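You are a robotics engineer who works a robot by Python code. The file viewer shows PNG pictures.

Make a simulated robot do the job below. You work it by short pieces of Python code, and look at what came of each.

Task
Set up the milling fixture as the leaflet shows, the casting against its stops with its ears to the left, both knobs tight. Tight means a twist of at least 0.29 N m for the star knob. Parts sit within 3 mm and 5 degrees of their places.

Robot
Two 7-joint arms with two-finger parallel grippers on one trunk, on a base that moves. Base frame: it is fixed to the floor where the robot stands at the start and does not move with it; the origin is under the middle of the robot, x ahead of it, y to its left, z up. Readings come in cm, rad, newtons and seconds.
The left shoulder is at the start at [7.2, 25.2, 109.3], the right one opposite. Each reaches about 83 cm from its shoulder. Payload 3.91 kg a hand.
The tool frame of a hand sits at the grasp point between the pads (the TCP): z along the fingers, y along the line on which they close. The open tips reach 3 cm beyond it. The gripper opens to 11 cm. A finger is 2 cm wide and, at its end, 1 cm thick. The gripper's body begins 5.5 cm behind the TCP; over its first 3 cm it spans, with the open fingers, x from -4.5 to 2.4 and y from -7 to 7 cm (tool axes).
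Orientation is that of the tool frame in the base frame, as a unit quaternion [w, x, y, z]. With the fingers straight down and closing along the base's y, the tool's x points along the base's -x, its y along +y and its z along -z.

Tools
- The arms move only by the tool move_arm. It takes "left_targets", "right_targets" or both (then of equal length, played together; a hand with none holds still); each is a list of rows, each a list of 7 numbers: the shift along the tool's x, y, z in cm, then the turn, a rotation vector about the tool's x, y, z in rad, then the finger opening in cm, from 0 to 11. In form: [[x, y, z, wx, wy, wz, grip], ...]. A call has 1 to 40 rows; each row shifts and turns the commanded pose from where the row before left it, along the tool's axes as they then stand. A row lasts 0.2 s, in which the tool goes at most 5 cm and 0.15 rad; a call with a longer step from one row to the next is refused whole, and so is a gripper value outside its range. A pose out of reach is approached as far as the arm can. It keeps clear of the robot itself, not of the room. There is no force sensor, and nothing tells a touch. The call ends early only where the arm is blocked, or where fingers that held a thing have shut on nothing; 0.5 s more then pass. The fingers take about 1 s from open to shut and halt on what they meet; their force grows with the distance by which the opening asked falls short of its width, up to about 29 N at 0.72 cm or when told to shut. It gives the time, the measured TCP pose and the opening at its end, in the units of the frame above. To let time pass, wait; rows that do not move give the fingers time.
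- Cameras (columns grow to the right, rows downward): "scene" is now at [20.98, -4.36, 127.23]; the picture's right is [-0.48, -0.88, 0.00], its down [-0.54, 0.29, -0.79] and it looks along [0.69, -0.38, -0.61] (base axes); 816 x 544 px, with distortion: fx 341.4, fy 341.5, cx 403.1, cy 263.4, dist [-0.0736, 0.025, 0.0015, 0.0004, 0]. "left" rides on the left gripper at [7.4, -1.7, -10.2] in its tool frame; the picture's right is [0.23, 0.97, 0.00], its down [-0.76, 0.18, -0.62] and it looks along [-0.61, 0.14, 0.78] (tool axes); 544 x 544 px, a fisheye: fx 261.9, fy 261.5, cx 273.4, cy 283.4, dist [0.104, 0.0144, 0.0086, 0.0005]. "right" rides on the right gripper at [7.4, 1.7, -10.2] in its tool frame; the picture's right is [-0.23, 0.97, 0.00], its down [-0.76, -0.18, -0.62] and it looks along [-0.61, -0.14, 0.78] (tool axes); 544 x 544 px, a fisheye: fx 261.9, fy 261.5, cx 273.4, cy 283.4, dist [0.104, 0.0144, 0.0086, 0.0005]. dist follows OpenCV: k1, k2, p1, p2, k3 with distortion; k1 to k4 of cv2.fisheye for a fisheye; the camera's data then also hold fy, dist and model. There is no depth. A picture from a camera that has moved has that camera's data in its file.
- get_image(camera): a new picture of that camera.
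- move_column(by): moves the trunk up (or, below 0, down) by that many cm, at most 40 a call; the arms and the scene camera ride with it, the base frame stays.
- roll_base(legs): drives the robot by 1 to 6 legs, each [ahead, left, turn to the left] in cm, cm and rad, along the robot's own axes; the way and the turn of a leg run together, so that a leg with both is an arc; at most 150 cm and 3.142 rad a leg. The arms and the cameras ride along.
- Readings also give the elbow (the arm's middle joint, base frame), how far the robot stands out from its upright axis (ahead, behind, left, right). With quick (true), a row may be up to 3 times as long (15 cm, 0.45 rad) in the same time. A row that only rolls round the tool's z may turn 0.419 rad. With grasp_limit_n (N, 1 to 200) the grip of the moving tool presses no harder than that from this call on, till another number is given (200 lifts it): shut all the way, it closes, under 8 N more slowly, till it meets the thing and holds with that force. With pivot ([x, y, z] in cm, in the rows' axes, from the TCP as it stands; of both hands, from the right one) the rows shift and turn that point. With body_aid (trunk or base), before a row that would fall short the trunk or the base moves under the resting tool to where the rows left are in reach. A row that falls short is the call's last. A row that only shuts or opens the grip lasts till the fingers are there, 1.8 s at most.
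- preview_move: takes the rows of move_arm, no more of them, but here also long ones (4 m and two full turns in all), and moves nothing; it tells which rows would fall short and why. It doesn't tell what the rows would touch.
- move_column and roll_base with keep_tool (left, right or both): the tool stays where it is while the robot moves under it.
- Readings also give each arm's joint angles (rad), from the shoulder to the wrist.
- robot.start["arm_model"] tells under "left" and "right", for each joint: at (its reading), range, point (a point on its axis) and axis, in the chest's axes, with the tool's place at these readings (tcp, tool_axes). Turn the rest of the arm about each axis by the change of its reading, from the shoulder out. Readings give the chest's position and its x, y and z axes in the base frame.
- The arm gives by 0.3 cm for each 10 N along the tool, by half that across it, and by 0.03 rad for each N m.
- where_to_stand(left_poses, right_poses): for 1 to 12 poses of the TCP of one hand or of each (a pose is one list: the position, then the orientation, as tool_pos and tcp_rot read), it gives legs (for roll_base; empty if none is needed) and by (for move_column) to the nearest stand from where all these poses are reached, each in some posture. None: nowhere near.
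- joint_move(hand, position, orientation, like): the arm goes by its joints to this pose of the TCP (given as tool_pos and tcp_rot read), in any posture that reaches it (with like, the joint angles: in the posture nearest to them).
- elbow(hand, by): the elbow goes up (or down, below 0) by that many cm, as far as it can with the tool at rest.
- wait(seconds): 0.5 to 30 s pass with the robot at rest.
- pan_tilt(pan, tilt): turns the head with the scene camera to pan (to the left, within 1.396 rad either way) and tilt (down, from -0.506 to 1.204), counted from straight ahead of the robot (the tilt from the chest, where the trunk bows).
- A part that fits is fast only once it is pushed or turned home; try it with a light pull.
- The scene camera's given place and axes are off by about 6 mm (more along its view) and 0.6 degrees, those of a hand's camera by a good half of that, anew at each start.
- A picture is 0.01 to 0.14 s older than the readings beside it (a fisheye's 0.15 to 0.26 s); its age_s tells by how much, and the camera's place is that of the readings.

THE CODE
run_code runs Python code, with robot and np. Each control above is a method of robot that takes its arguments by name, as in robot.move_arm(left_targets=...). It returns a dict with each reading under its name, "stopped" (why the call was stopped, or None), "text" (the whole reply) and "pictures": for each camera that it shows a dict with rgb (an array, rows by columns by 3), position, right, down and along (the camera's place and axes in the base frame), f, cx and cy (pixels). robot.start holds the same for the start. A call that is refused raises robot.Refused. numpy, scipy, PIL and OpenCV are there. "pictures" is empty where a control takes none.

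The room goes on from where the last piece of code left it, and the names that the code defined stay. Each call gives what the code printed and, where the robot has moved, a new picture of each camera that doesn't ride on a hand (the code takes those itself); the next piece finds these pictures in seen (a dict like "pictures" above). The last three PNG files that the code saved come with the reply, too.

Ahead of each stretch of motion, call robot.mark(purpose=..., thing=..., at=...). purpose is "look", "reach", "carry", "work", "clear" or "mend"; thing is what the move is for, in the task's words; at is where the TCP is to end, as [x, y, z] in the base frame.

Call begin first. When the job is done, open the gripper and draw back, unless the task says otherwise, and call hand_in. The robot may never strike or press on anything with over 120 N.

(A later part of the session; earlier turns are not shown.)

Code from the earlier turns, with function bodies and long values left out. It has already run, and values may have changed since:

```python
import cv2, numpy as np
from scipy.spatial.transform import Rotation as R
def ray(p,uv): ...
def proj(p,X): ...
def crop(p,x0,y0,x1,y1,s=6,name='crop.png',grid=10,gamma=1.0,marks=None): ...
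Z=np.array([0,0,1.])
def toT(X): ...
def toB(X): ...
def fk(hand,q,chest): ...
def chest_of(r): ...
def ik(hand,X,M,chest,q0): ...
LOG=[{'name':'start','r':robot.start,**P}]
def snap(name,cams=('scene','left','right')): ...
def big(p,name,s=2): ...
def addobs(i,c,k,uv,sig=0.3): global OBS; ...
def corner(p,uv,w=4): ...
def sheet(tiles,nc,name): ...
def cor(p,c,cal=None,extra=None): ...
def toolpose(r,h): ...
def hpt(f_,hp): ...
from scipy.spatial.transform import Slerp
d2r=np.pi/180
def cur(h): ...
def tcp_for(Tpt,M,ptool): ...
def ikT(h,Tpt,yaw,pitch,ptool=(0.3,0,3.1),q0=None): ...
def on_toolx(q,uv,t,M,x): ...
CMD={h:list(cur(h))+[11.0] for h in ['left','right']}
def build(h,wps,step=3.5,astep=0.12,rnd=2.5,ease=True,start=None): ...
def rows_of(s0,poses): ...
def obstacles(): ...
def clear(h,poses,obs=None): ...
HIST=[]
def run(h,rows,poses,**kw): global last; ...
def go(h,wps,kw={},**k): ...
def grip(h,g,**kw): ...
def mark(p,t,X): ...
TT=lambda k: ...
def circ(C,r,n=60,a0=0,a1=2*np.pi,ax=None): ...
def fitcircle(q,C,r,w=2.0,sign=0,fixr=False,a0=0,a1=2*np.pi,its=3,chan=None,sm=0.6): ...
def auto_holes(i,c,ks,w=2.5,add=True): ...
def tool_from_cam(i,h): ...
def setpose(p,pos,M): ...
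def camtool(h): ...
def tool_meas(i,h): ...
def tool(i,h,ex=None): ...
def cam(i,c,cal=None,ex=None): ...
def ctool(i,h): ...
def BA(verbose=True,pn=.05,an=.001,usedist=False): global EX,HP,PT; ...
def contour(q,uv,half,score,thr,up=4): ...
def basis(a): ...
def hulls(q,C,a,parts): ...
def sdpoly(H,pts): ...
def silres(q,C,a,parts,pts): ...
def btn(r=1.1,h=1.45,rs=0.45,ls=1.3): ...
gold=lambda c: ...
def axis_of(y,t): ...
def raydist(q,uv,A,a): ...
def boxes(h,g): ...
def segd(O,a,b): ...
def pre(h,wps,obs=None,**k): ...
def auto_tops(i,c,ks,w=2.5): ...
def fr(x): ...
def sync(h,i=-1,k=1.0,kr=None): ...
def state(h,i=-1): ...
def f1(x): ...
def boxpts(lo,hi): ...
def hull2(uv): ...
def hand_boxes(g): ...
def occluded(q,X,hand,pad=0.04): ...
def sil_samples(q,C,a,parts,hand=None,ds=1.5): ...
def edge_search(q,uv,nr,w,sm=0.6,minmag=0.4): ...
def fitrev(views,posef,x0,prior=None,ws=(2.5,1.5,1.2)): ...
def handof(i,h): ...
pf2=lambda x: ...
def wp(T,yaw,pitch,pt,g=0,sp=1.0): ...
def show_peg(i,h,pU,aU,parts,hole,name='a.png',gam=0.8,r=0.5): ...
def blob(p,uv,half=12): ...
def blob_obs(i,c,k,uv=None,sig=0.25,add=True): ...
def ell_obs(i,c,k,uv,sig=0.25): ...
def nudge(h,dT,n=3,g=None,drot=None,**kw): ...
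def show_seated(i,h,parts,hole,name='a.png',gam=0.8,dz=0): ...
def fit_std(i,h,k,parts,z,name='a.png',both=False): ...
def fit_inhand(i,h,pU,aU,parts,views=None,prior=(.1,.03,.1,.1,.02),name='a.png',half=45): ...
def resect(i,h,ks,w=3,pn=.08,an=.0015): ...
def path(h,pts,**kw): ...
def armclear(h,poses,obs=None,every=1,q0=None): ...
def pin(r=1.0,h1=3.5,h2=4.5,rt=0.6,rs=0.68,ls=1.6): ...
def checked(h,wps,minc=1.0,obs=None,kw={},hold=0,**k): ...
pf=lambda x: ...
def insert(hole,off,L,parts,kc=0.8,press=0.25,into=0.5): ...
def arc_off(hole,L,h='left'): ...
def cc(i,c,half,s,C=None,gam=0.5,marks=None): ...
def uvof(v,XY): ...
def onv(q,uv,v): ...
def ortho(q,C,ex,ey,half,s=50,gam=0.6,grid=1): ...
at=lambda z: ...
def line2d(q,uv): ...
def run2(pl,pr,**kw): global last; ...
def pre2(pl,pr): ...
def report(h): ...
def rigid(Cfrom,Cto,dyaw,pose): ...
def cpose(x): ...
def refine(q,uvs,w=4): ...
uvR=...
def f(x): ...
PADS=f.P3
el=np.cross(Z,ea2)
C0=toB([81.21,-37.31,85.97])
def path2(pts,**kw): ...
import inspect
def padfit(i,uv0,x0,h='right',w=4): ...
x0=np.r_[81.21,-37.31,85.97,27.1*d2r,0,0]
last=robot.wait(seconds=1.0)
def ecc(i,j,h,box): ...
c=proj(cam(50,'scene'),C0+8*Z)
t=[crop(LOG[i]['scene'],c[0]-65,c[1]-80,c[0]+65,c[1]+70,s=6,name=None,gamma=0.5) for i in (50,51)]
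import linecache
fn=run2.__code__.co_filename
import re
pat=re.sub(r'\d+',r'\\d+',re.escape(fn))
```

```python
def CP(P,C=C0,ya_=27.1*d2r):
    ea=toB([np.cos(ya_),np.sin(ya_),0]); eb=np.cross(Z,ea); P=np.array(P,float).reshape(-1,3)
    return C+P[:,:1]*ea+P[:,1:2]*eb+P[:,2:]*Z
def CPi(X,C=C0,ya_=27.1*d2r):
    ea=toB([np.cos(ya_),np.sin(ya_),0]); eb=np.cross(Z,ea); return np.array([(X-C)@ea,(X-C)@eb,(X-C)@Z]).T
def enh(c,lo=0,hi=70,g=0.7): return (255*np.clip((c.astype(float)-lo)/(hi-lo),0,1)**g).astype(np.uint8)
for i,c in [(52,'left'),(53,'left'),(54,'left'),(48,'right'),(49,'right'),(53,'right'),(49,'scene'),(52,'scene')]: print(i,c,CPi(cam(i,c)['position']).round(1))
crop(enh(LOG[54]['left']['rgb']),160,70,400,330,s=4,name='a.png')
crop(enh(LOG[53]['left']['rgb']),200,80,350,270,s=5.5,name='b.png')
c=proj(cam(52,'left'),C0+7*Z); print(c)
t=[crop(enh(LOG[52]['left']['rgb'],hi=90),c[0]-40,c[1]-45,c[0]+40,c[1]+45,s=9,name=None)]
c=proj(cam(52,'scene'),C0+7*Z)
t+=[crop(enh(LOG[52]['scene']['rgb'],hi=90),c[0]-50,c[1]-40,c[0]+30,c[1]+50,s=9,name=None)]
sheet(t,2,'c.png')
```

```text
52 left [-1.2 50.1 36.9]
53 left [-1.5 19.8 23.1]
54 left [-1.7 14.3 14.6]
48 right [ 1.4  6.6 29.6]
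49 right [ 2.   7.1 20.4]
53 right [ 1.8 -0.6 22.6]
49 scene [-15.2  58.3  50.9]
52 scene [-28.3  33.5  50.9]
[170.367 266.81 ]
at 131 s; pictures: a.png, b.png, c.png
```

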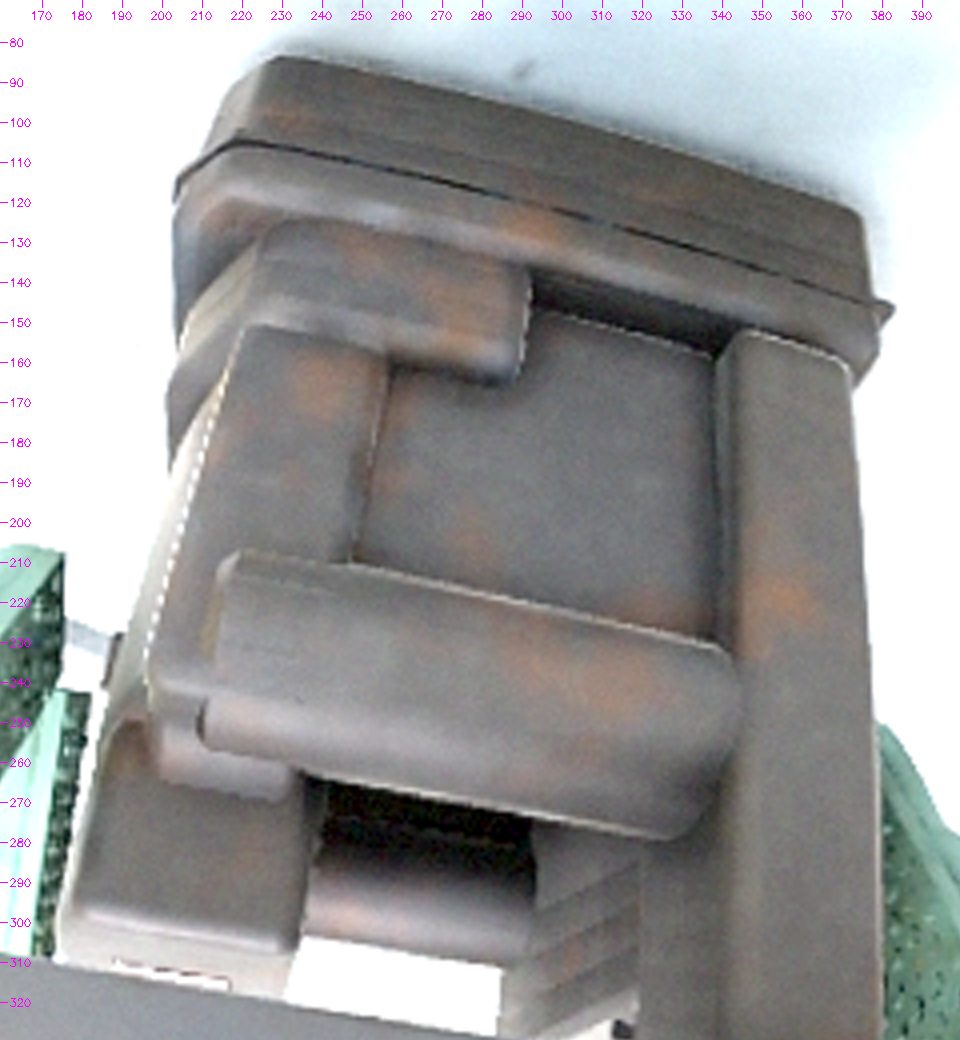

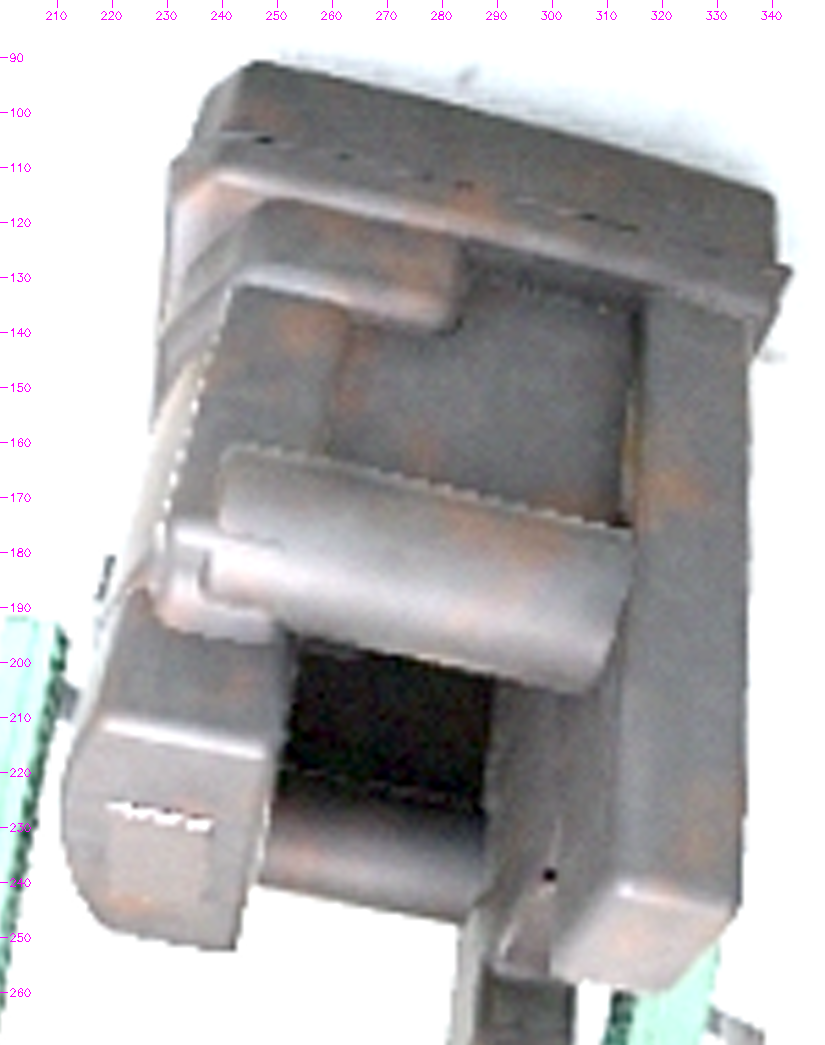

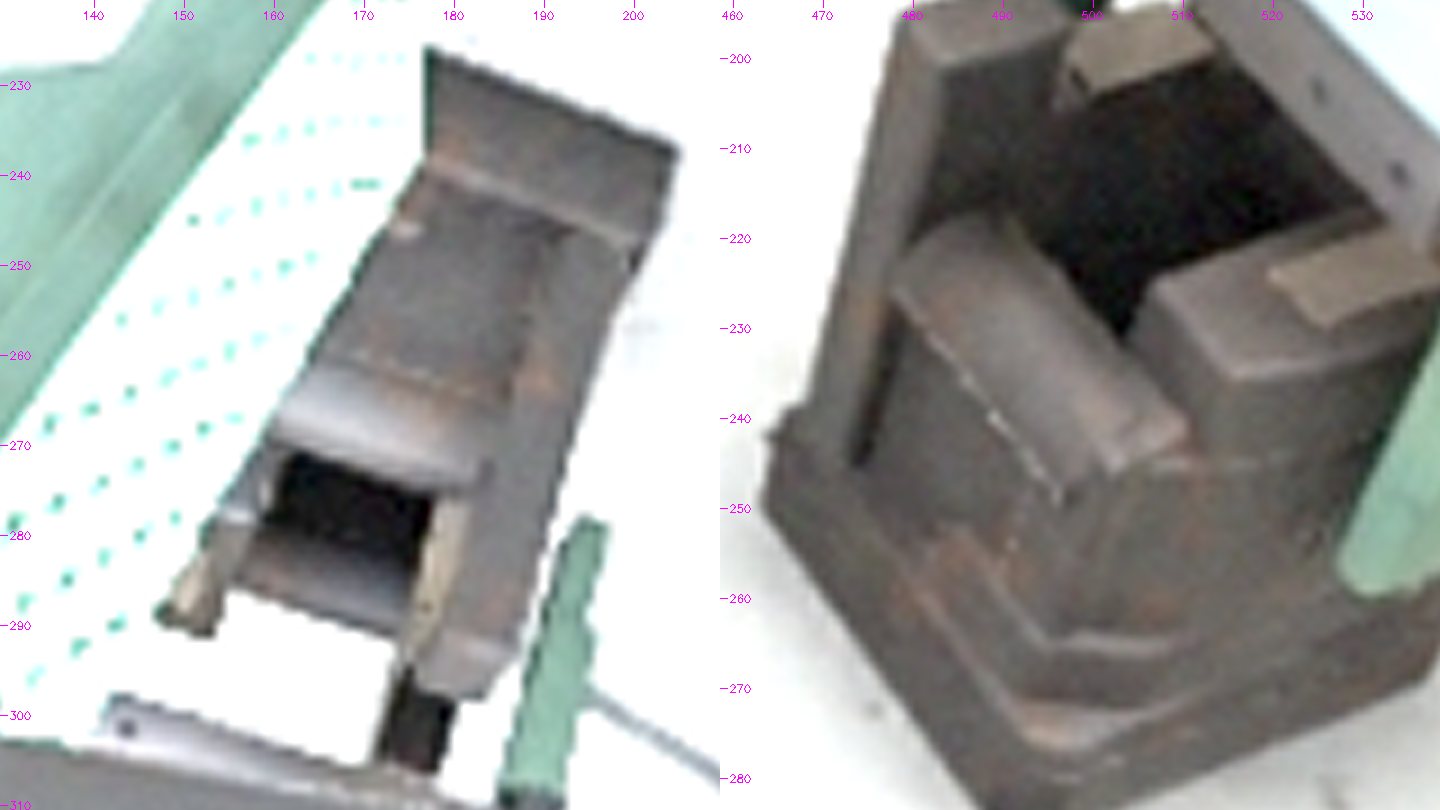

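```python
from scipy.ndimage import map_coordinates, gaussian_filter
def samp(i,c,P,sig=0.8):
    uv=proj(cam(i,c),P); im=LOG[i][c]['rgb'].astype(float)
    return np.stack([map_coordinates(gaussian_filter(im[...,k],sig),[uv[:,1],uv[:,0]],order=1) for k in range(3)],1)
def sweep(ar,hr,bs,views):
    A,H=np.meshgrid(np.arange(*ar,0.04),np.arange(*hr,0.04)); out=[]
    for b in bs:
        P=CP(np.c_[A.ravel(),np.full(A.size,b),H.ravel()]); S=[]
        for i,c in views:
            s=samp(i,c,P); ch=((s[:,0]-s[:,2])/s.sum(1)).reshape(A.shape); ch=gaussian_filter(ch,3); S.append(ch.ravel())
        out.append(np.corrcoef(S)[0,1])
    out=np.array(out); return round(bs[out.argmax()],2),out.max().round(2)
bs=np.arange(3.8,5.9,0.02)
for vs in ([(53,'left'),(54,'left')],[(49,'right'),(54,'left')],[(52,'scene'),(54,'left')]):
    print(vs,'wall',sweep((-1.4,2.5),(5.2,7.4),bs,vs),sweep((0.6,2.5),(3.8,7.4),bs,vs),'ear side',sweep((3.1,4.2),(4,11),bs,vs),'front wall side',sweep((-3.3,-2),(5.2,7.6),bs,vs),'base',sweep((-3,4),(0.3,3),bs,vs))
# bead tangents
tang=[(54,'left',(290,220.5),1),(54,'left',(300,275),-1),(53,'left',(285,169),1),(53,'left',(285,201.5),-1)]
def bh(i,c,uv):
    p=cam(i,c); o=CPi(p['position']); d=CPi(p['position']+ray(p,uv))-o; d=d[1:]/np.linalg.norm(d[1:]); return o[1:],d
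for i,c,uv,s in tang:
    o,d=bh(i,c,uv); n=np.array([-d[1],d[0]]); print(i,c,n.round(2),(np.array([3.9,9.2])-o)@n)
for i,c in [(53,'right'),(48,'right'),(49,'right')]:
    A,Bb=np.meshgrid(np.arange(-6,6,0.025),np.arange(6.5,-6.5,-0.025)); 
    s=samp(i,c,CP(np.c_[A.ravel(),Bb.ravel(),np.full(A.size,9.2)]),0.3).reshape(*A.shape,3); im=enh(s,hi=110).copy()
    for b in range(-6,7): cv2.line(im,(0,int((6.5-b)*40)),(12,int((6.5-b)*40)),(255,0,255),1); cv2.putText(im,str(b),(14,int((6.5-b)*40)+4),0,0.4,(255,0,255)); cv2.line(im,(int((6+b)*40),0),(int((6+b)*40),10),(255,0,255),1); cv2.circle(im,(260,int((6.5-b)*40)),1,(0,255,0),-1); cv2.circle(im,(int((6+b)*40),260),1,(0,255,0),-1)
    t=[im] if i==53 else t+[im]
sheet(t,3,'a.png')
for i,c in [(53,'left'),(54,'left'),(49,'scene')]:
    A,H=np.meshgrid(np.arange(-6,6,0.025),np.arange(15,-0.5,-0.025)); 
    s=samp(i,c,CP(np.c_[A.ravel(),np.full(A.size,4.7),H.ravel()]),0.3).reshape(*A.shape,3); im=enh(s,hi=80).copy()
    for b in range(0,15): cv2.line(im,(0,int((15-b)*40)),(12,int((15-b)*40)),(255,0,255),1); cv2.putText(im,str(b),(14,int((15-b)*40)+4),0,0.4,(255,0,255)); cv2.line(im,(int(b*40),0),(int(b*40),10),(255,0,255),1); cv2.circle(im,(240,int((15-b)*40)),1,(0,255,0),-1)
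    t=[im] if i==53 else t+[im]
sheet(t,3,'b.png')
```

```text
[(53, 'left'), (54, 'left')] wall (np.float64(3.8), np.float64(0.95)) (np.float64(3.8), np.float64(0.96)) ear side (np.float64(4.44), np.float64(0.98)) front wall side (np.float64(4.26), np.float64(0.93)) base (np.float64(3.8), np.float64(0.9))
[(49, 'right'), (54, 'left')] wall (np.float64(4.92), np.float64(0.62)) (np.float64(5.0), np.float64(0.36)) ear side (np.float64(5.2), np.float64(0.73)) front wall side (np.float64(4.8), np.float64(0.69)) base (np.float64(5.42), np.float64(0.58))
[(52, 'scene'), (54, 'left')] wall (np.float64(4.78), np.float64(0.7)) (np.float64(3.8), np.float64(0.6)) ear side (np.float64(4.7), np.float64(0.77)) front wall side (np.float64(5.0), np.float64(0.8)) base (np.float64(5.9), np.float64(0.76))
54 left [ 0.55 -0.83] -1.2468310727967447
54 left [ 0.38 -0.93] 1.091700882652035
53 left [ 0.7  -0.72] -1.1095978331136045
53 left [ 0.61 -0.79] 1.3498484998529232
at 131 s; pictures: a.png, b.png
```

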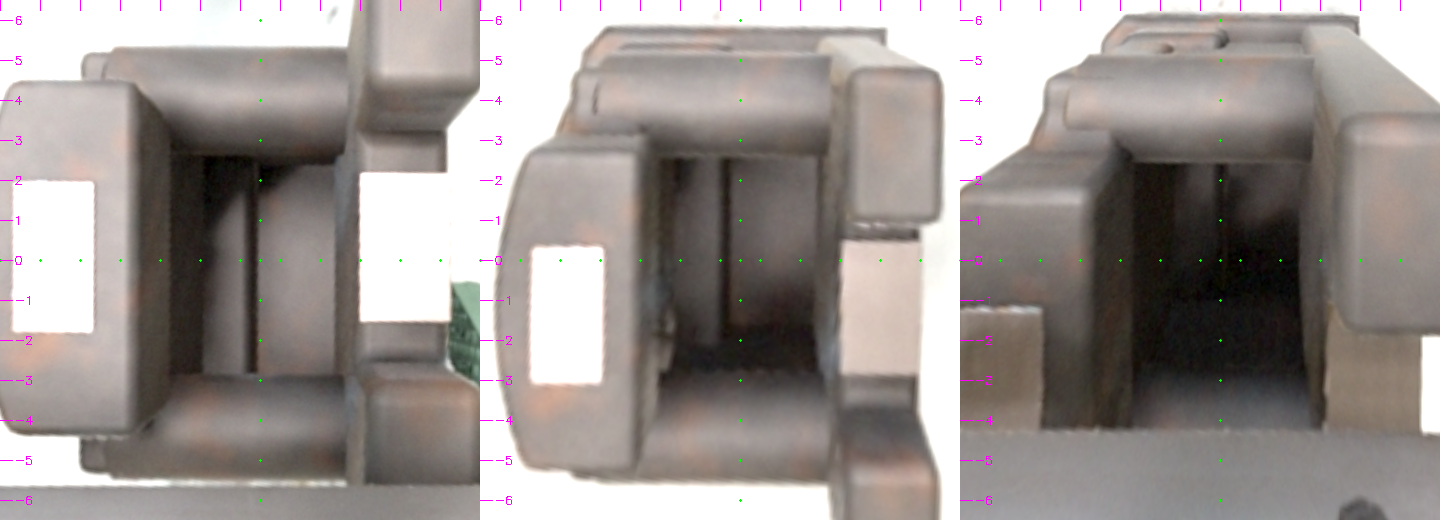

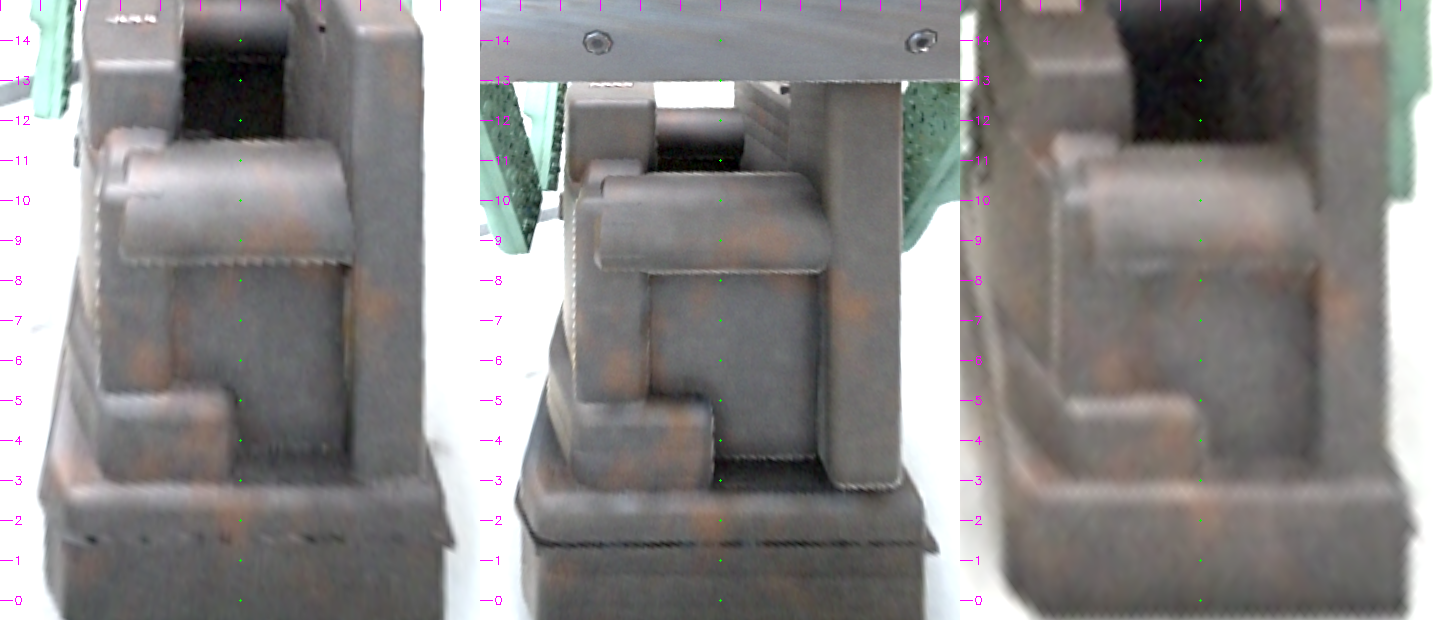

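```python
def CPx(P,x):
    t,Rm=cpose(x); return t+np.array(P,float).reshape(-1,3)@Rm.T
t=[]
for i,x in [(54,x0),(55,np.r_[81.17,-37.28,85.97,27.1*d2r,0,0]),(57,np.r_[81.47,-37.22,87.06,27.1*d2r,0,0]),(58,np.r_[81.39,-37.26,86.14,27.1*d2r,0,0])]:
    Bb,H=np.meshgrid(np.arange(2,6.5,0.0125),np.arange(11.5,2.5,-0.0125))
    s=samp(i,'left',CPx(np.c_[np.full(H.size,2.6),Bb.ravel(),H.ravel()],x),0.4).reshape(*H.shape,3); im=enh(s,lo=3,hi=40,g=0.9).copy()
    for b in range(3,12): cv2.putText(im,str(b),(2,int((11.5-b)*80)+4),0,0.4,(255,0,255))
    for b in range(2,7):
        cv2.putText(im,str(b),(int((b-2)*80)-3,12),0,0.4,(255,0,255))
        for hh in range(3,12): cv2.circle(im,(int((b-2)*80),int((11.5-hh)*80)),1,(0,255,0),-1)
    t.append(im)
sheet(t,4,'a.png')
# leaflet close views
for i in range(len(LOG)):
    for c in ('left','right','scene'):
        if c in LOG[i]:
            p=cam(i,c); X=toB([84,8,96]); d=X-p['position']; 
            if d@p['along']/np.linalg.norm(d)>0.6: print(i,c,round(np.linalg.norm(d)),end='; ')
```

```text
0 right 58; 0 scene 72; 1 left 52; 1 right 48; 1 scene 52; 2 left 47; 2 right 48; 2 scene 51; 3 left 46; 3 scene 52; 4 left 46; 4 scene 52; 5 left 40; 5 scene 51; 6 left 40; 6 scene 51; 7 left 47; 7 right 52; 7 scene 58; 8 scene 57; 9 scene 57; 11 scene 57; 12 left 38; 12 scene 58; 13 left 38; 13 scene 58; 14 left 38; 14 scene 58; 15 left 51; 15 scene 57; 16 left 50; 16 scene 57; 17 left 50; 17 scene 57; 18 left 28; 18 scene 58; 19 left 28; 19 scene 58; 20 left 28; 20 scene 57; 21 left 28; 21 scene 58; 22 left 51; 22 scene 58; 23 scene 58; 24 left 26; 24 scene 57; 25 left 25; 25 scene 57; 26 left 25; 26 scene 57; 27 left 25; 27 scene 57; 28 left 41; 28 right 52; 28 scene 68; 29 left 40; 29 scene 68; 30 left 25; 30 scene 68; 31 left 24;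 31 scene 68; 32 left 24; 32 scene 68; 33 left 24; 34 left 24; 34 scene 68; 35 scene 68; 36 scene 68; 37 scene 68; 38 scene 68; 39 scene 68; 40 scene 68; 41 scene 68; 42 scene 68; 43 left 32; 43 scene 68; 44 left 32; 44 scene 68; 45 left 32; 45 scene 68; 46 left 48; 46 right 52; 46 scene 68; 47 right 45; 47 scene 59; 48 scene 59; 49 scene 59; 50 scene 59; 51 scene 59; 52 left 38; 52 scene 66; 53 scene 66; 54 scene 66; 55 scene 66; 56 scene 66; 57 scene 66; 58 scene 66;
at 131 s; pictures: a.png
```

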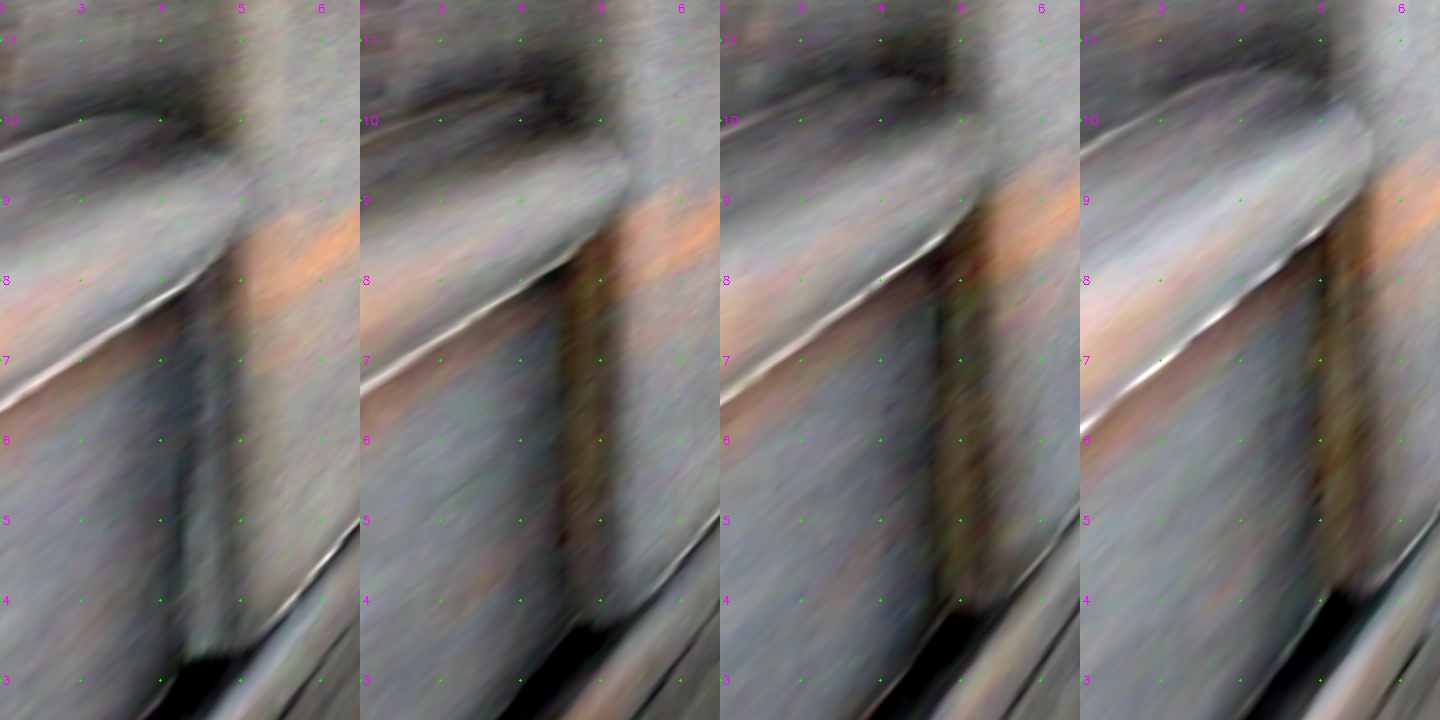

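```python
TH=32*d2r
def beadpose(h,C,yaw,s=0.9,g=0,sq=0.,a=0.2,th=None,back=0):
    th=TH if th is None else th
    ea=toB([np.cos(yaw),np.sin(yaw),0]); eb=np.cross(Z,ea); sg=1 if h=='left' else -1
    z=-sg*np.sin(th)*eb-np.cos(th)*Z; M=np.c_[ea,np.cross(z,ea),z]
    return (C+a*ea+sg*(3.96-sq)*eb+9.25*Z+(s-3.0-back)*z,M,g)
for h in ['left','right']:
    print(h,R.from_matrix(CMD[h][1].T@beadpose(h,C0,27.1*d2r)[1]).as_rotvec()/d2r)
cp,ca=chest_of(last)
route=[((81.3,-37.3,86),27),((77,-30,90),58),((73,-22,96.3),90),((72,-10,96.3),90),((72,-3,96.3),90),((71,5.6,96.3),90),((63.3,5.9,96.3),90),((63.6,6.5,90.8),90)]
for du,dv in [(0,0),(8,14),(8,18),(9,21)]:
    print('stand',25.6+du,-20.4+dv)
    ch=(cp+toB([du,dv,0]),ca)
    for h in ['left','right']:
        q=np.array(last[h+'_joint angles']); q[6]+= -1.57 if h=='left' else 1.57
        for c,y in route:
            X,M,_=beadpose(h,toB(c),y*d2r); q,e=ik(h,X,M,ch,q); print('  ',h,c,y,q.round(2),round(e,2),toT(fk(h,q,ch)[2][3]).round(0))
```

```text
left [ 0.785  0.785 89.998]
right [ 5.497  5.497 89.878]
stand 25.6 -20.4
   left (81.3, -37.3, 86) 27 [ 1.87  0.1  -1.71  1.39  1.41 -0.87 -1.3 ] 0.0 [ 64.   5. 118.]
   left (77, -30, 90) 58 [ 1.93  0.22 -1.67  1.86  1.04 -1.24 -0.37] 0.0 [ 64.   9. 120.]
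   left (73, -22, 96.3) 90 [ 2.06  0.21 -1.59  2.05  1.17 -1.67  0.27] 0.0 [ 63.   9. 125.]
   left (72, -10, 96.3) 90 [ 2.07  0.6  -1.6   2.35  1.16 -1.63  0.18] 0.0 [ 59.  21. 124.]
   left (72, -3, 96.3) 90 [ 2.07  0.87 -1.6   2.44  1.15 -1.56  0.02] 0.0 [ 54.  28. 124.]
   left (71, 5.6, 96.3) 90 [ 2.49  1.15 -2.05  2.46  1.22 -1.29 -0.2 ] 1.26 [ 45.  34. 128.]
   left (63.3, 5.9, 96.3) 90 [ 2.92  1.07 -2.44  2.46  1.47 -1.14 -0.26] 7.71 [ 42.  33. 134.]
   left (63.6, 6.5, 90.8) 90 [ 2.71  1.08 -2.52  2.46  1.17 -1.05 -0.15] 7.85 [ 45.  33. 131.]
   right (81.3, -37.3, 86) 27 [ 1.73  0.55 -1.42  1.   -1.18  1.56 -0.06] 0.0 [ 59. -61. 115.]
   right (77, -30, 90) 58 [ 1.82  0.27 -1.45  0.87 -1.19  1.81 -0.37] 0.0 [ 63. -52. 117.]
   right (73, -22, 96.3) 90 [ 2.06 -0.13 -1.85  0.59 -0.88  1.96 -0.83] 0.0 [ 62. -39. 124.]
   right (72, -10, 96.3) 90 [ 1.98 -0.35 -1.57  0.43 -1.11  1.95 -0.7 ] 3.33 [ 60. -32. 122.]
   right (72, -3, 96.3) 90 [ 1.99 -0.35 -1.57  0.57 -1.06  1.82 -0.57] 7.4 [ 60. -32. 122.]
   right (71, 5.6, 96.3) 90 [ 1.99 -0.35 -1.57  0.71 -1.02  1.65 -0.44] 12.51 [ 60. -32. 122.]
   right (63.3, 5.9, 96.3) 90 [ 2.   -0.35 -1.57  0.87 -0.98  1.62 -0.3 ] 9.39 [ 60. -32. 122.]
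   right (63.6, 6.5, 90.8) 90 [ 1.88 -0.35 -1.57  0.87 -1.09  1.57 -0.31] 9.9 [ 60. -32. 119.]
stand 33.6 -6.399999999999999
   left (81.3, -37.3, 86) 27 [ 1.86 -0.28 -1.73  1.2   1.31 -0.91 -1.06] 0.0 [ 69.   6. 118.]
   left (77, -30, 90) 58 [ 1.97 -0.22 -1.7   1.63  1.06 -1.31 -0.15] 0.0 [ 70.   8. 121.]
   left (73, -22, 96.3) 90 [ 2.1  -0.27 -1.58  1.77  1.24 -1.73  0.45] 0.0 [ 69.   7. 126.]
   left (72, -10, 96.3) 90 [ 2.1   0.06 -1.57  2.21  1.26 -1.77  0.56] 0.0 [ 71.  17. 126.]
   left (72, -3, 96.3) 90 [ 2.11  0.27 -1.58  2.41  1.26 -1.77  0.55] 0.0 [ 71.  25. 126.]
   left (71, 5.6, 96.3) 90 [ 2.78  0.33 -2.14  2.46  1.48 -1.07  0.49] 4.3 [ 61.  27. 143.]
   left (63.3, 5.9, 96.3) 90 [ 2.92  0.11 -2.01  2.46  1.76 -1.04  0.59] 9.02 [ 58.  20. 147.]
   left (63.6, 6.5, 90.8) 90 [ 2.92 -0.19 -2.24  2.46  1.5  -0.78  0.9 ] 9.61 [ 57.  10. 146.]
   right (81.3, -37.3, 86) 27 [ 1.69  0.97 -1.42  1.31 -1.13  1.59 -0.16] 0.0 [ 58. -58. 116.]
   right (77, -30, 90) 58 [ 1.78  0.78 -1.44  1.42 -1.15  1.79 -0.33] 0.0 [ 63. -53. 117.]
   right (73, -22, 96.3) 90 [ 1.93  0.5  -1.49  1.48 -1.08  1.96 -0.48] 0.0 [ 68. -45. 121.]
   right (72, -10, 96.3) 90 [ 1.93  0.21 -1.49  1.34 -1.05  1.88 -0.35] 0.0 [ 71. -36. 121.]
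   right (72, -3, 96.3) 90 [ 1.94  0.01 -1.49  1.14 -1.06  1.87 -0.35] 0.0 [ 71. -29. 121.]
   right (71, 5.6, 96.3) 90 [ 1.95 -0.28 -1.5   0.82 -1.07  1.88 -0.39] 0.0 [ 69. -20. 121.]
   right (63.3, 5.9, 96.3) 90 [ 1.93 -0.16 -1.48  1.25 -1.02  1.73 -0.1 ] 0.0 [ 70. -24. 121.]
   right (63.6, 6.5, 90.8) 90 [ 1.85 -0.18 -1.55  1.22 -1.09  1.67 -0.16] 0.0 [ 70. -23. 118.]
stand 33.6 -2.3999999999999986
   left (81.3, -37.3, 86) 27 [ 1.72 -0.35 -1.57  1.09  1.16 -1.   -1.14] 1.59 [ 68.   8. 114.]
   left (77, -30, 90) 58 [ 1.79 -0.33 -1.56  1.46  0.92 -1.44 -0.3 ] 0.0 [ 69.   9. 116.]
   left (73, -22, 96.3) 90 [ 2.09 -0.35 -1.57  1.64  1.22 -1.72  0.4 ] 0.77 [ 68.   8. 125.]
   left (72, -10, 96.3) 90 [ 2.09 -0.06 -1.57  2.08  1.25 -1.78  0.54] 0.0 [ 71.  18. 126.]
   left (72, -3, 96.3) 90 [ 2.09  0.15 -1.56  2.3   1.25 -1.79  0.56] 0.0 [ 71.  24. 126.]
   left (71, 5.6, 96.3) 90 [ 2.55  0.31 -1.91  2.46  1.41 -1.33  0.59] 2.1 [ 65.  30. 138.]
   left (63.3, 5.9, 96.3) 90 [ 2.92  0.01 -1.93  2.46  1.73 -1.04  0.74] 6.25 [ 57.  20. 147.]
   left (63.6, 6.5, 90.8) 90 [ 2.92 -0.25 -2.13  2.46  1.49 -0.84  1.01] 6.8 [ 57.  12. 146.]
   right (81.3, -37.3, 86) 27 [ 1.69  0.99 -1.42  1.22 -1.13  1.64 -0.27] 0.0 [ 58. -54. 116.]
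   right (77, -30, 90) 58 [ 1.78  0.84 -1.44  1.38 -1.16  1.83 -0.42] 0.0 [ 62. -51. 117.]
   right (73, -22, 96.3) 90 [ 1.97  0.6  -1.54  1.51 -1.07  1.96 -0.56] 0.0 [ 67. -44. 122.]
   right (72, -10, 96.3) 90 [ 1.96  0.32 -1.54  1.42 -1.02  1.87 -0.39] 0.0 [ 70. -36. 122.]
   right (72, -3, 96.3) 90 [ 1.96  0.13 -1.54  1.26 -1.02  1.85 -0.36] 0.0 [ 71. -29. 122.]
   right (71, 5.6, 96.3) 90 [ 1.97 -0.13 -1.54  1.02 -1.02  1.84 -0.35] 0.0 [ 71. -21. 122.]
   right (63.3, 5.9, 96.3) 90 [ 1.96 -0.03 -1.52  1.4  -0.98  1.69 -0.09] 0.0 [ 71. -24. 122.]
   right (63.6, 6.5, 90.8) 90 [ 1.88 -0.05 -1.59  1.37 -1.05  1.63 -0.15] 0.0 [ 71. -23. 119.]
stand 34.6 0.6000000000000014
   left (81.3, -37.3, 86) 27 [ 1.71 -0.35 -1.57  1.14  1.12 -0.98 -1.1 ] 4.04 [ 69.  11. 114.]
   left (77, -30, 90) 58 [ 1.8  -0.35 -1.57  1.45  0.92 -1.39 -0.28] 2.19 [ 69.  11. 117.]
   left (73, -22, 96.3) 90 [ 2.1  -0.35 -1.57  1.64  1.23 -1.66  0.4 ] 3.44 [ 69.  11. 126.]
   left (72, -10, 96.3) 90 [ 2.12 -0.15 -1.58  1.99  1.27 -1.76  0.56] 0.0 [ 71.  17. 127.]
   left (72, -3, 96.3) 90 [ 2.12  0.04 -1.58  2.23  1.28 -1.77  0.6 ] 0.0 [ 72.  24. 127.]
   left (71, 5.6, 96.3) 90 [ 2.32  0.26 -1.71  2.46  1.36 -1.58  0.65] 0.79 [ 70.  31. 133.]
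   left (63.3, 5.9, 96.3) 90 [ 2.76 -0.03 -1.79  2.46  1.67 -1.23  0.87] 4.38 [ 62.  22. 144.]
   left (63.6, 6.5, 90.8) 90 [ 2.88 -0.28 -2.02  2.46  1.5  -0.93  1.08] 4.93 [ 58.  14. 145.]
   right (81.3, -37.3, 86) 27 [ 1.69  1.04 -1.42  1.19 -1.13  1.67 -0.33] 0.0 [ 58. -52. 116.]
   right (77, -30, 90) 58 [ 1.78  0.91 -1.44  1.4  -1.17  1.85 -0.47] 0.0 [ 61. -49. 117.]
   right (73, -22, 96.3) 90 [ 1.98  0.68 -1.57  1.57 -1.06  1.96 -0.59] 0.0 [ 66. -44. 122.]
   right (72, -10, 96.3) 90 [ 1.98  0.42 -1.56  1.52 -1.    1.85 -0.39] 0.0 [ 70. -36. 122.]
   right (72, -3, 96.3) 90 [ 1.98  0.23 -1.56  1.39 -0.99  1.82 -0.34] 0.0 [ 72. -30. 122.]
   right (71, 5.6, 96.3) 90 [ 1.98 -0.01 -1.55  1.2  -0.99  1.8  -0.3 ] 0.0 [ 72. -22. 122.]
   right (63.3, 5.9, 96.3) 90 [ 1.98  0.07 -1.54  1.54 -0.95  1.66 -0.07] 0.0 [ 72. -24. 122.]
   right (63.6, 6.5, 90.8) 90 [ 1.9   0.05 -1.61  1.51 -1.03  1.6  -0.12] 0.0 [ 72. -23. 119.]
at 131 s; pictures: none, as the robot has not moved
```

```python
TH=30*d2r
C1=toB([81.38,-37.27,85.97])-0.03*el; y1=27.4*d2r
print(padfit(53,uvR,x0)[0]) if False else None
BOX=[(-5.1,5.1,-5.7,5.7,0,3.3),(-4.8,-0.2,-5.2,5.2,3.3,5.1),(-4.55,-1.7,-4.85,4.85,5,10.4),(-4.55,-1.5,-3.3,3.3,10,12.65),(2.7,4.55,-5.4,5.4,3,12.65),(2.7,4.55,2.4,5.4,12,14.6),(2.7,4.55,-5.4,-2.4,12,14.6),(-2,3,3.35,4.56,3,9),(-2,3,-4.56,-3.35,3,9)]
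def sdcast(P):
    D=[]
    for b in BOX:
        lo=np.array(b[::2]);hi=np.array(b[1::2]); q=np.maximum(lo-P,P-hi); D.append(np.linalg.norm(np.maximum(q,0),axis=1)+np.minimum(q.max(1),0))
    r=np.hypot(np.abs(P[:,1])-3.96,P[:,2]-9.25)-1.25; D.append(np.where(np.abs(P[:,0])<3,r,9))
    return np.array(D)
def handpts(g):
    F=[(x,s*(g/2+t*(1+0.1*(3-z))),z) for x in (-1.05,0,1.05) for s in (-1,1) for t in (0,1) for z in np.arange(3.05,-5.6,-0.4)]
    Bd=[(x,y,z) for x in (-2.5,0,2.5) for y in np.arange(-7,7.1,1) for z in (-5.5,-7,-8.5)]+[(-4.5,y,z) for y in (-2,0,2) for z in (-5.5,-8.5,-11)]+[(x,y,z) for x in (6,10) for y in (-3.2,0,3.2) for z in (-9,-13)]
    return np.array(F),np.array(Bd)
def castclear(poses,C,y):
    out=[]
    for p,M,g in poses:
        F,Bd=handpts(g); D=sdcast(CPi(p+np.r_[F,Bd]@M.T,C,y)); out.append((round(float(D.min()),2),int(D.min(1).argmin())))
    return out
def pairclear(pl,pr):
    from scipy.spatial.distance import cdist
    return [round(float(cdist(a[0]+np.vstack(handpts(a[2]))@a[1].T,b[0]+np.vstack(handpts(b[2]))@b[1].T).min()),1) for a,b in zip(pl,pr)]
P2={}
for h in ['left','right']:
    p0,M0,_=CMD[h]; X,M,_=beadpose(h,C1,y1)
    sl=Slerp([0,1],R.from_matrix([M0,M]))
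    w=[(p0-3.5*M0[:,2]+0.5*Z,M0,10.6),(X+8.3*Z-1.0*M[:,2],sl(0.35).as_matrix(),8),(X+7.5*Z-1.0*M[:,2],sl(0.85).as_matrix(),4.6),(X+3.5*Z-0.8*M[:,2],M,4.6)]
    P2[h]=build(h,w,astep=0.14,step=3,rnd=2,start=(p0,M0,10.6))[1]
    print(h,len(P2[h]),castclear(P2[h],C1,y1),clear(h,P2[h]),armclear(h,P2[h]))
    print(castclear([(X+d*Z-0.23*d*M[:,2],M,4.6) for d in (3.5,3,2.5,2,1.5,1,0.5,0)]+[(X,M,2.5)],C1,y1))
n=max(map(len,P2.values())); P2={h:v+[v[-1]]*(n-len(v)) for h,v in P2.items()}
print(pairclear(P2['left'],P2['right']))
pre2(P2['left'],P2['right'])
def both(seq,**k): return [[beadpose(h,toB(c),y*d2r,**k) for c,y in seq] for h in ['left','right']]
for du in (0,3):
  for vv in (-26,-29):
    seq=[((81.3,-37.3,86),27.4),((77-du,-32,90),58),((73.3-du,vv,98),90),((63.3-du,vv,98),90),((63.3-du,vv,90.8),90)]
    a,b=both(seq,sq=0.7); print(du,vv,pairclear(a[:1],b[:1]))
    pre2(P2['left']+a,P2['right']+b)
```

```text
left 15 [(0.59, 4), (0.59, 5), (0.38, 5), (0.75, 5), (1.95, 5), (3.11, 5), (3.65, 5), (3.67, 5), (3.63, 5), (3.54, 5), (3.0, 5), (2.48, 5), (1.94, 5), (1.4, 5), (1.3, 3)] {'sL': (34.92, 5, 'cam'), 'sR': (17.41, 3, 'cam'), 'leaf': (9.15, 14, 'cam')} ({'sL': (10.5, 0), 'sR': (6.5, 0), 'leaf': (13.2, 0)}, array([ 1.954,  0.098, -1.695,  1.4  ,  1.499, -0.949, -1.305]))
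[(1.3, 3), (0.84, 3), (0.65, 3), (0.55, 9), (0.45, 9), (0.56, 9), (0.65, 3), (0.65, 3), (0.01, 7)]
right 15 [(0.56, 6), (0.55, 6), (0.24, 6), (-0.16, 6), (0.75, 6), (1.54, 6), (1.89, 6), (1.75, 6), (1.64, 6), (1.55, 6), (1.49, 6), (1.44, 6), (1.19, 6), (1.44, 4), (1.3, 3)] {'sL': (53.45, 0, 'cam'), 'sR': (36.38, 0, 'cam'), 'leaf': (21.17, 0, 'fin')} ({'sL': (61.8, 0), 'sR': (44.6, 0), 'leaf': (28.1, 0)}, array([ 1.876,  0.56 , -1.571,  1.019, -1.065,  1.557, -0.044]))
[(1.3, 3), (0.84, 3), (0.65, 3), (0.55, 9), (0.45, 9), (0.56, 9), (0.65, 3), (0.65, 3), (0.01, 8)]
[1.5, 3.4, 4.5, 5.0, 5.5, 6.1, 5.6, 4.4, 3.5, 2.6, 1.8, 1.8, 2.1, 2.1, 2.1]
15 every row is in reach
0 -26 [2.0]
20 every row is in reach
0 -29 [2.0]
20 every row is in reach
3 -26 [2.0]
20 every row is in reach
3 -29 [2.0]
20 every row is in reach
at 131 s; pictures: scene
```

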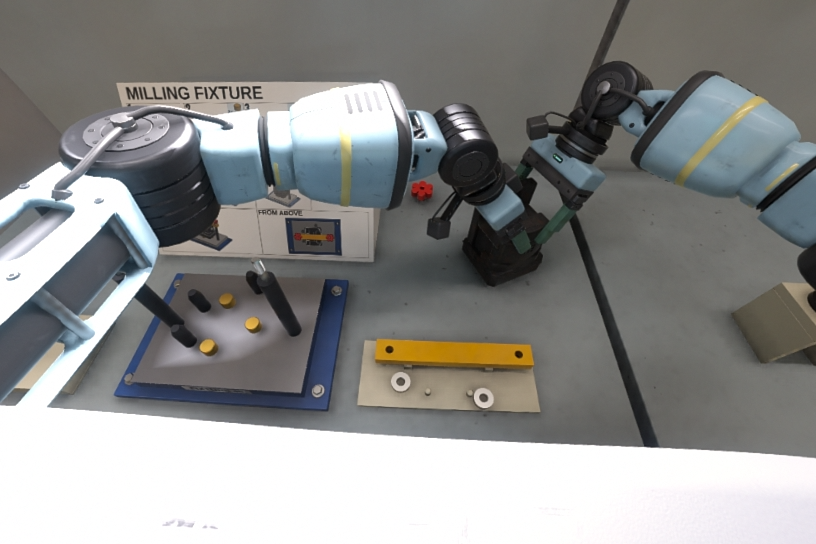

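```python
P2={}
for h in ['left','right']:
    p0,M0,_=CMD[h]; p0=p0-0.5*Z; X,M,_=beadpose(h,C1,y1)
    sl=Slerp([0,1],R.from_matrix([M0,M]))
    w=[(p0-5.8*M0[:,2]+0.9*Z,M0,11),(X+8.5*Z-1.4*M[:,2],sl(0.35).as_matrix(),8),(X+7.7*Z-1.4*M[:,2],sl(0.85).as_matrix(),4.6),(X+3.2*Z-0.8*M[:,2],M,4.6)]
    P2[h]=[(p0,M0,0),(p0,M0,11)]+build(h,w,astep=0.14,step=3,rnd=1.6,start=(p0,M0,11))[1]
    cc=castclear(P2[h][1:],C1,y1); print(h,len(P2[h]),cc); assert min(cc)[0]>0.4
n=max(map(len,P2.values()))+1; P2={h:v+[v[-1]]*(n-len(v)) for h,v in P2.items()}
print(pairclear(P2['left'],P2['right']))
assert pre2(P2['left'],P2['right'])
mark('mend','casting, slid in the flat grip: take it under its two rims',beadpose('left',C1,y1)[0])
run2(P2['left'],P2['right'])
e=snap('rim hover'); irh=len(LOG)-1; state('left'); state('right')
EDG=np.array([(a,sg*3.96+1.25*np.cos(t),9.25+1.25*np.sin(t)) for a in (2.7,-1.6) for sg in (-1,1) for t in np.linspace(-0.6,np.pi+0.6,15)])
def showc(i,name,C,y,box=(110,80,430,360),s=2.5):
    sheet([crop(enh(LOG[i][h]['rgb'],hi=160,g=0.6),*box,s,None,grid=20,marks=proj(cam(i,h),CP(np.r_[PADS,EDG],C,y))) for h in ['left','right']],2,name)
showc(-1,'a.png',C1,y1)
```

```text
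left 17 [(0.78, 4), (0.79, 4), (0.79, 5), (0.83, 5), (1.42, 5), (2.36, 5), (3.34, 5), (4.1, 5), (4.22, 5), (4.19, 5), (3.96, 5), (3.41, 5), (2.91, 5), (2.04, 5), (1.38, 5), (1.05, 3)]
right 17 [(0.76, 6), (0.76, 6), (0.76, 6), (0.84, 6), (1.04, 6), (1.49, 6), (2.08, 6), (2.46, 6), (2.4, 6), (2.25, 6), (2.14, 6), (2.05, 6), (2.0, 6), (1.26, 6), (1.44, 4), (1.05, 3)]
[0.7, 0.7, 1.6, 3.9, 6.0, 6.4, 6.4, 6.6, 6.5, 5.2, 4.1, 3.2, 2.2, 2.1, 2.4, 2.2, 2.1, 2.1]
18 every row is in reach
left t 135.4 tcp(T) [ 79.218 -32.293 100.92 ] err [ 0.137  0.109 -0.011] rot err mrad [-0.6  0.1 -1.6] gap 4.6 stopped None q [1.939, 0.094, -1.7, 1.375, 1.508, -0.941, -1.332]
right t 135.4 tcp(T) [ 84.014 -42.084 100.92 ] err [-0.047 -0.076 -0.011] rot err mrad [4.4 1.1 2.4] gap 4.55 stopped None q [1.866, 0.545, -1.58, 0.983, -1.058, 1.559, -0.07]
est [ 79.222 -32.353 100.835] est-cmd [ 0.14   0.049 -0.096] [-1.141  1.655 -1.515]
est [ 84.018 -42.098 100.948] est-cmd [-0.043 -0.09   0.017] [3.037 1.844 2.095]
at 135 s; pictures: scene, a.png
```

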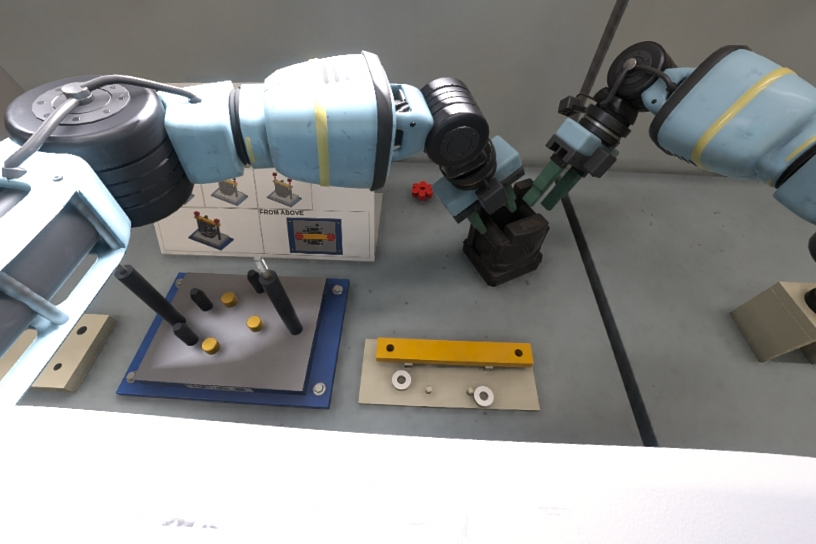

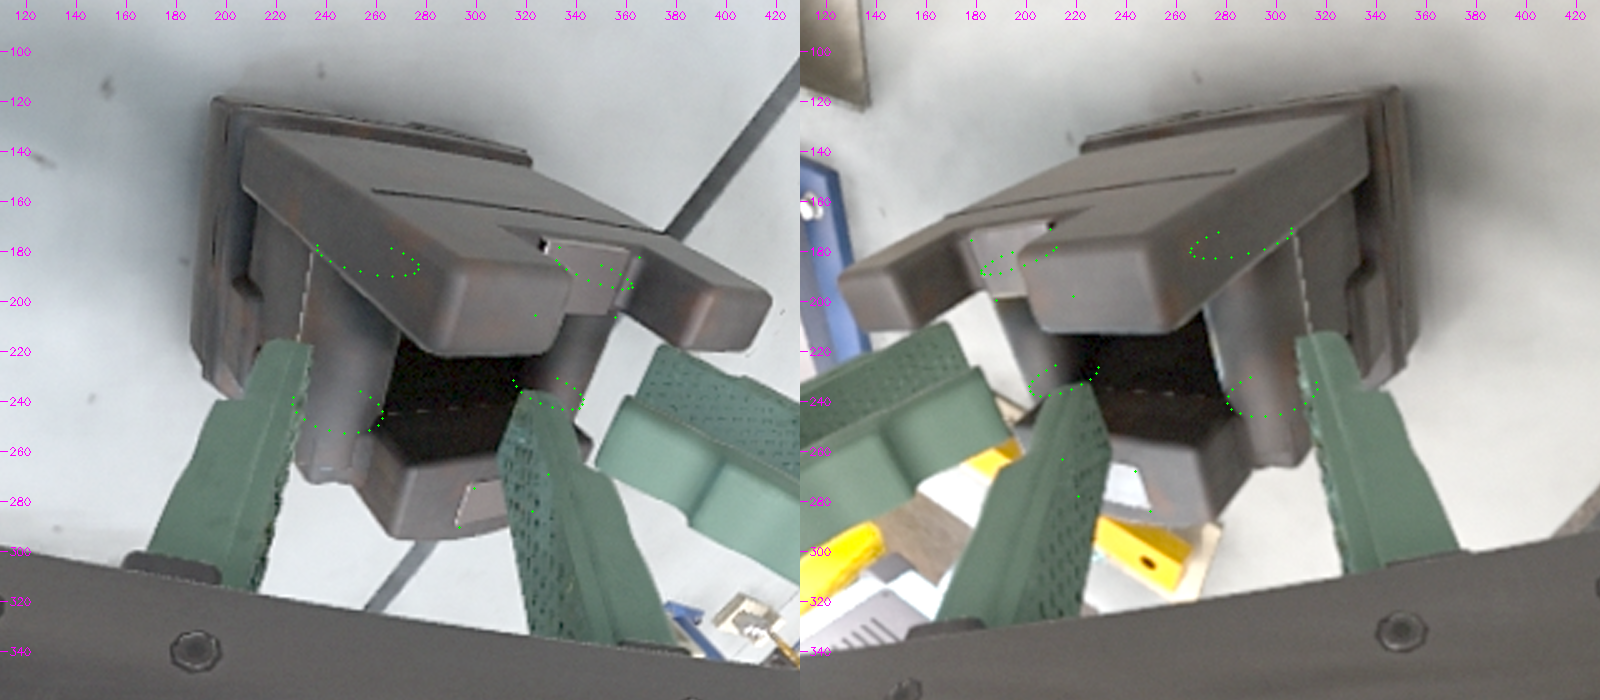

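```python
sync('left',k=0.4); sync('right',k=0.4)
P2={}
for h in ['left','right']:
    X,M,_=beadpose(h,C1,y1,s=0.95)
    P2[h]=[(X+d*Z-0.25*d*M[:,2],M,4.6) for d in (2.5,1.4,0.4,0,0)]
mark('reach','casting, by its two rims',P2['left'][-1][0])
run2(P2['left'],P2['right'])
e=snap('rim at'); ira=len(LOG)-1; tl_,_=state('left'); tr_,_=state('right')
if np.linalg.norm(tl_-CMD['left'][0])<0.35 and np.linalg.norm(tr_-CMD['right'][0])<0.35:
    path2([(0,0,0,0)],grasp_limit_n=200)
    e=snap('rim closed'); irc=len(LOG)-1; state('left'); state('right')
showc(ira,'a.png',C1,y1); showc(-1,'b.png',C1,y1)
crop(enh(LOG[-1]['scene']['rgb'],hi=160,g=0.6),440,150,590,300,6,'c.png')
```

```text
left t 136.6 tcp(T) [ 79.358 -32.64   97.03 ] err [0.08  0.139 0.035] rot err mrad [-0.6  0.1 -1.6] gap 4.6 stopped None q [1.873, 0.073, -1.726, 1.337, 1.454, -0.895, -1.333]
right t 136.6 tcp(T) [ 83.856 -41.663  97.06 ] err [-0.01  -0.033  0.065] rot err mrad [4.4 1.1 2.4] gap 4.55 stopped None q [1.805, 0.529, -1.587, 0.969, -1.079, 1.503, -0.098]
est [ 79.376 -32.724  97.036] est-cmd [0.099 0.055 0.041] [-1.108  0.974 -0.091]
est [ 83.876 -41.629  97.088] est-cmd [0.011 0.002 0.093] [3.841 1.616 2.602]
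left t 137.4 tcp(T) [ 79.249 -32.597  96.97 ] err [-0.028  0.182 -0.025] rot err mrad [13.3  9.  -1.6] gap 2.59 stopped None q [1.874, 0.068, -1.726, 1.33, 1.468, -0.913, -1.344]
right t 137.4 tcp(T) [ 83.892 -41.711  97.09 ] err [ 0.027 -0.081  0.095] rot err mrad [-12.   -7.5  -3.5] gap 2.57 stopped None q [1.81, 0.534, -1.593, 0.984, -1.093, 1.494, -0.082]
est [ 79.291 -32.615  96.948] est-cmd [ 0.014  0.164 -0.048] [13.857 10.509 -1.718]
est [ 83.939 -41.737  97.052] est-cmd [ 0.074 -0.106  0.056] [-12.821  -6.83   -3.41 ]
at 137 s; pictures: scene, a.png, b.png, c.png
```

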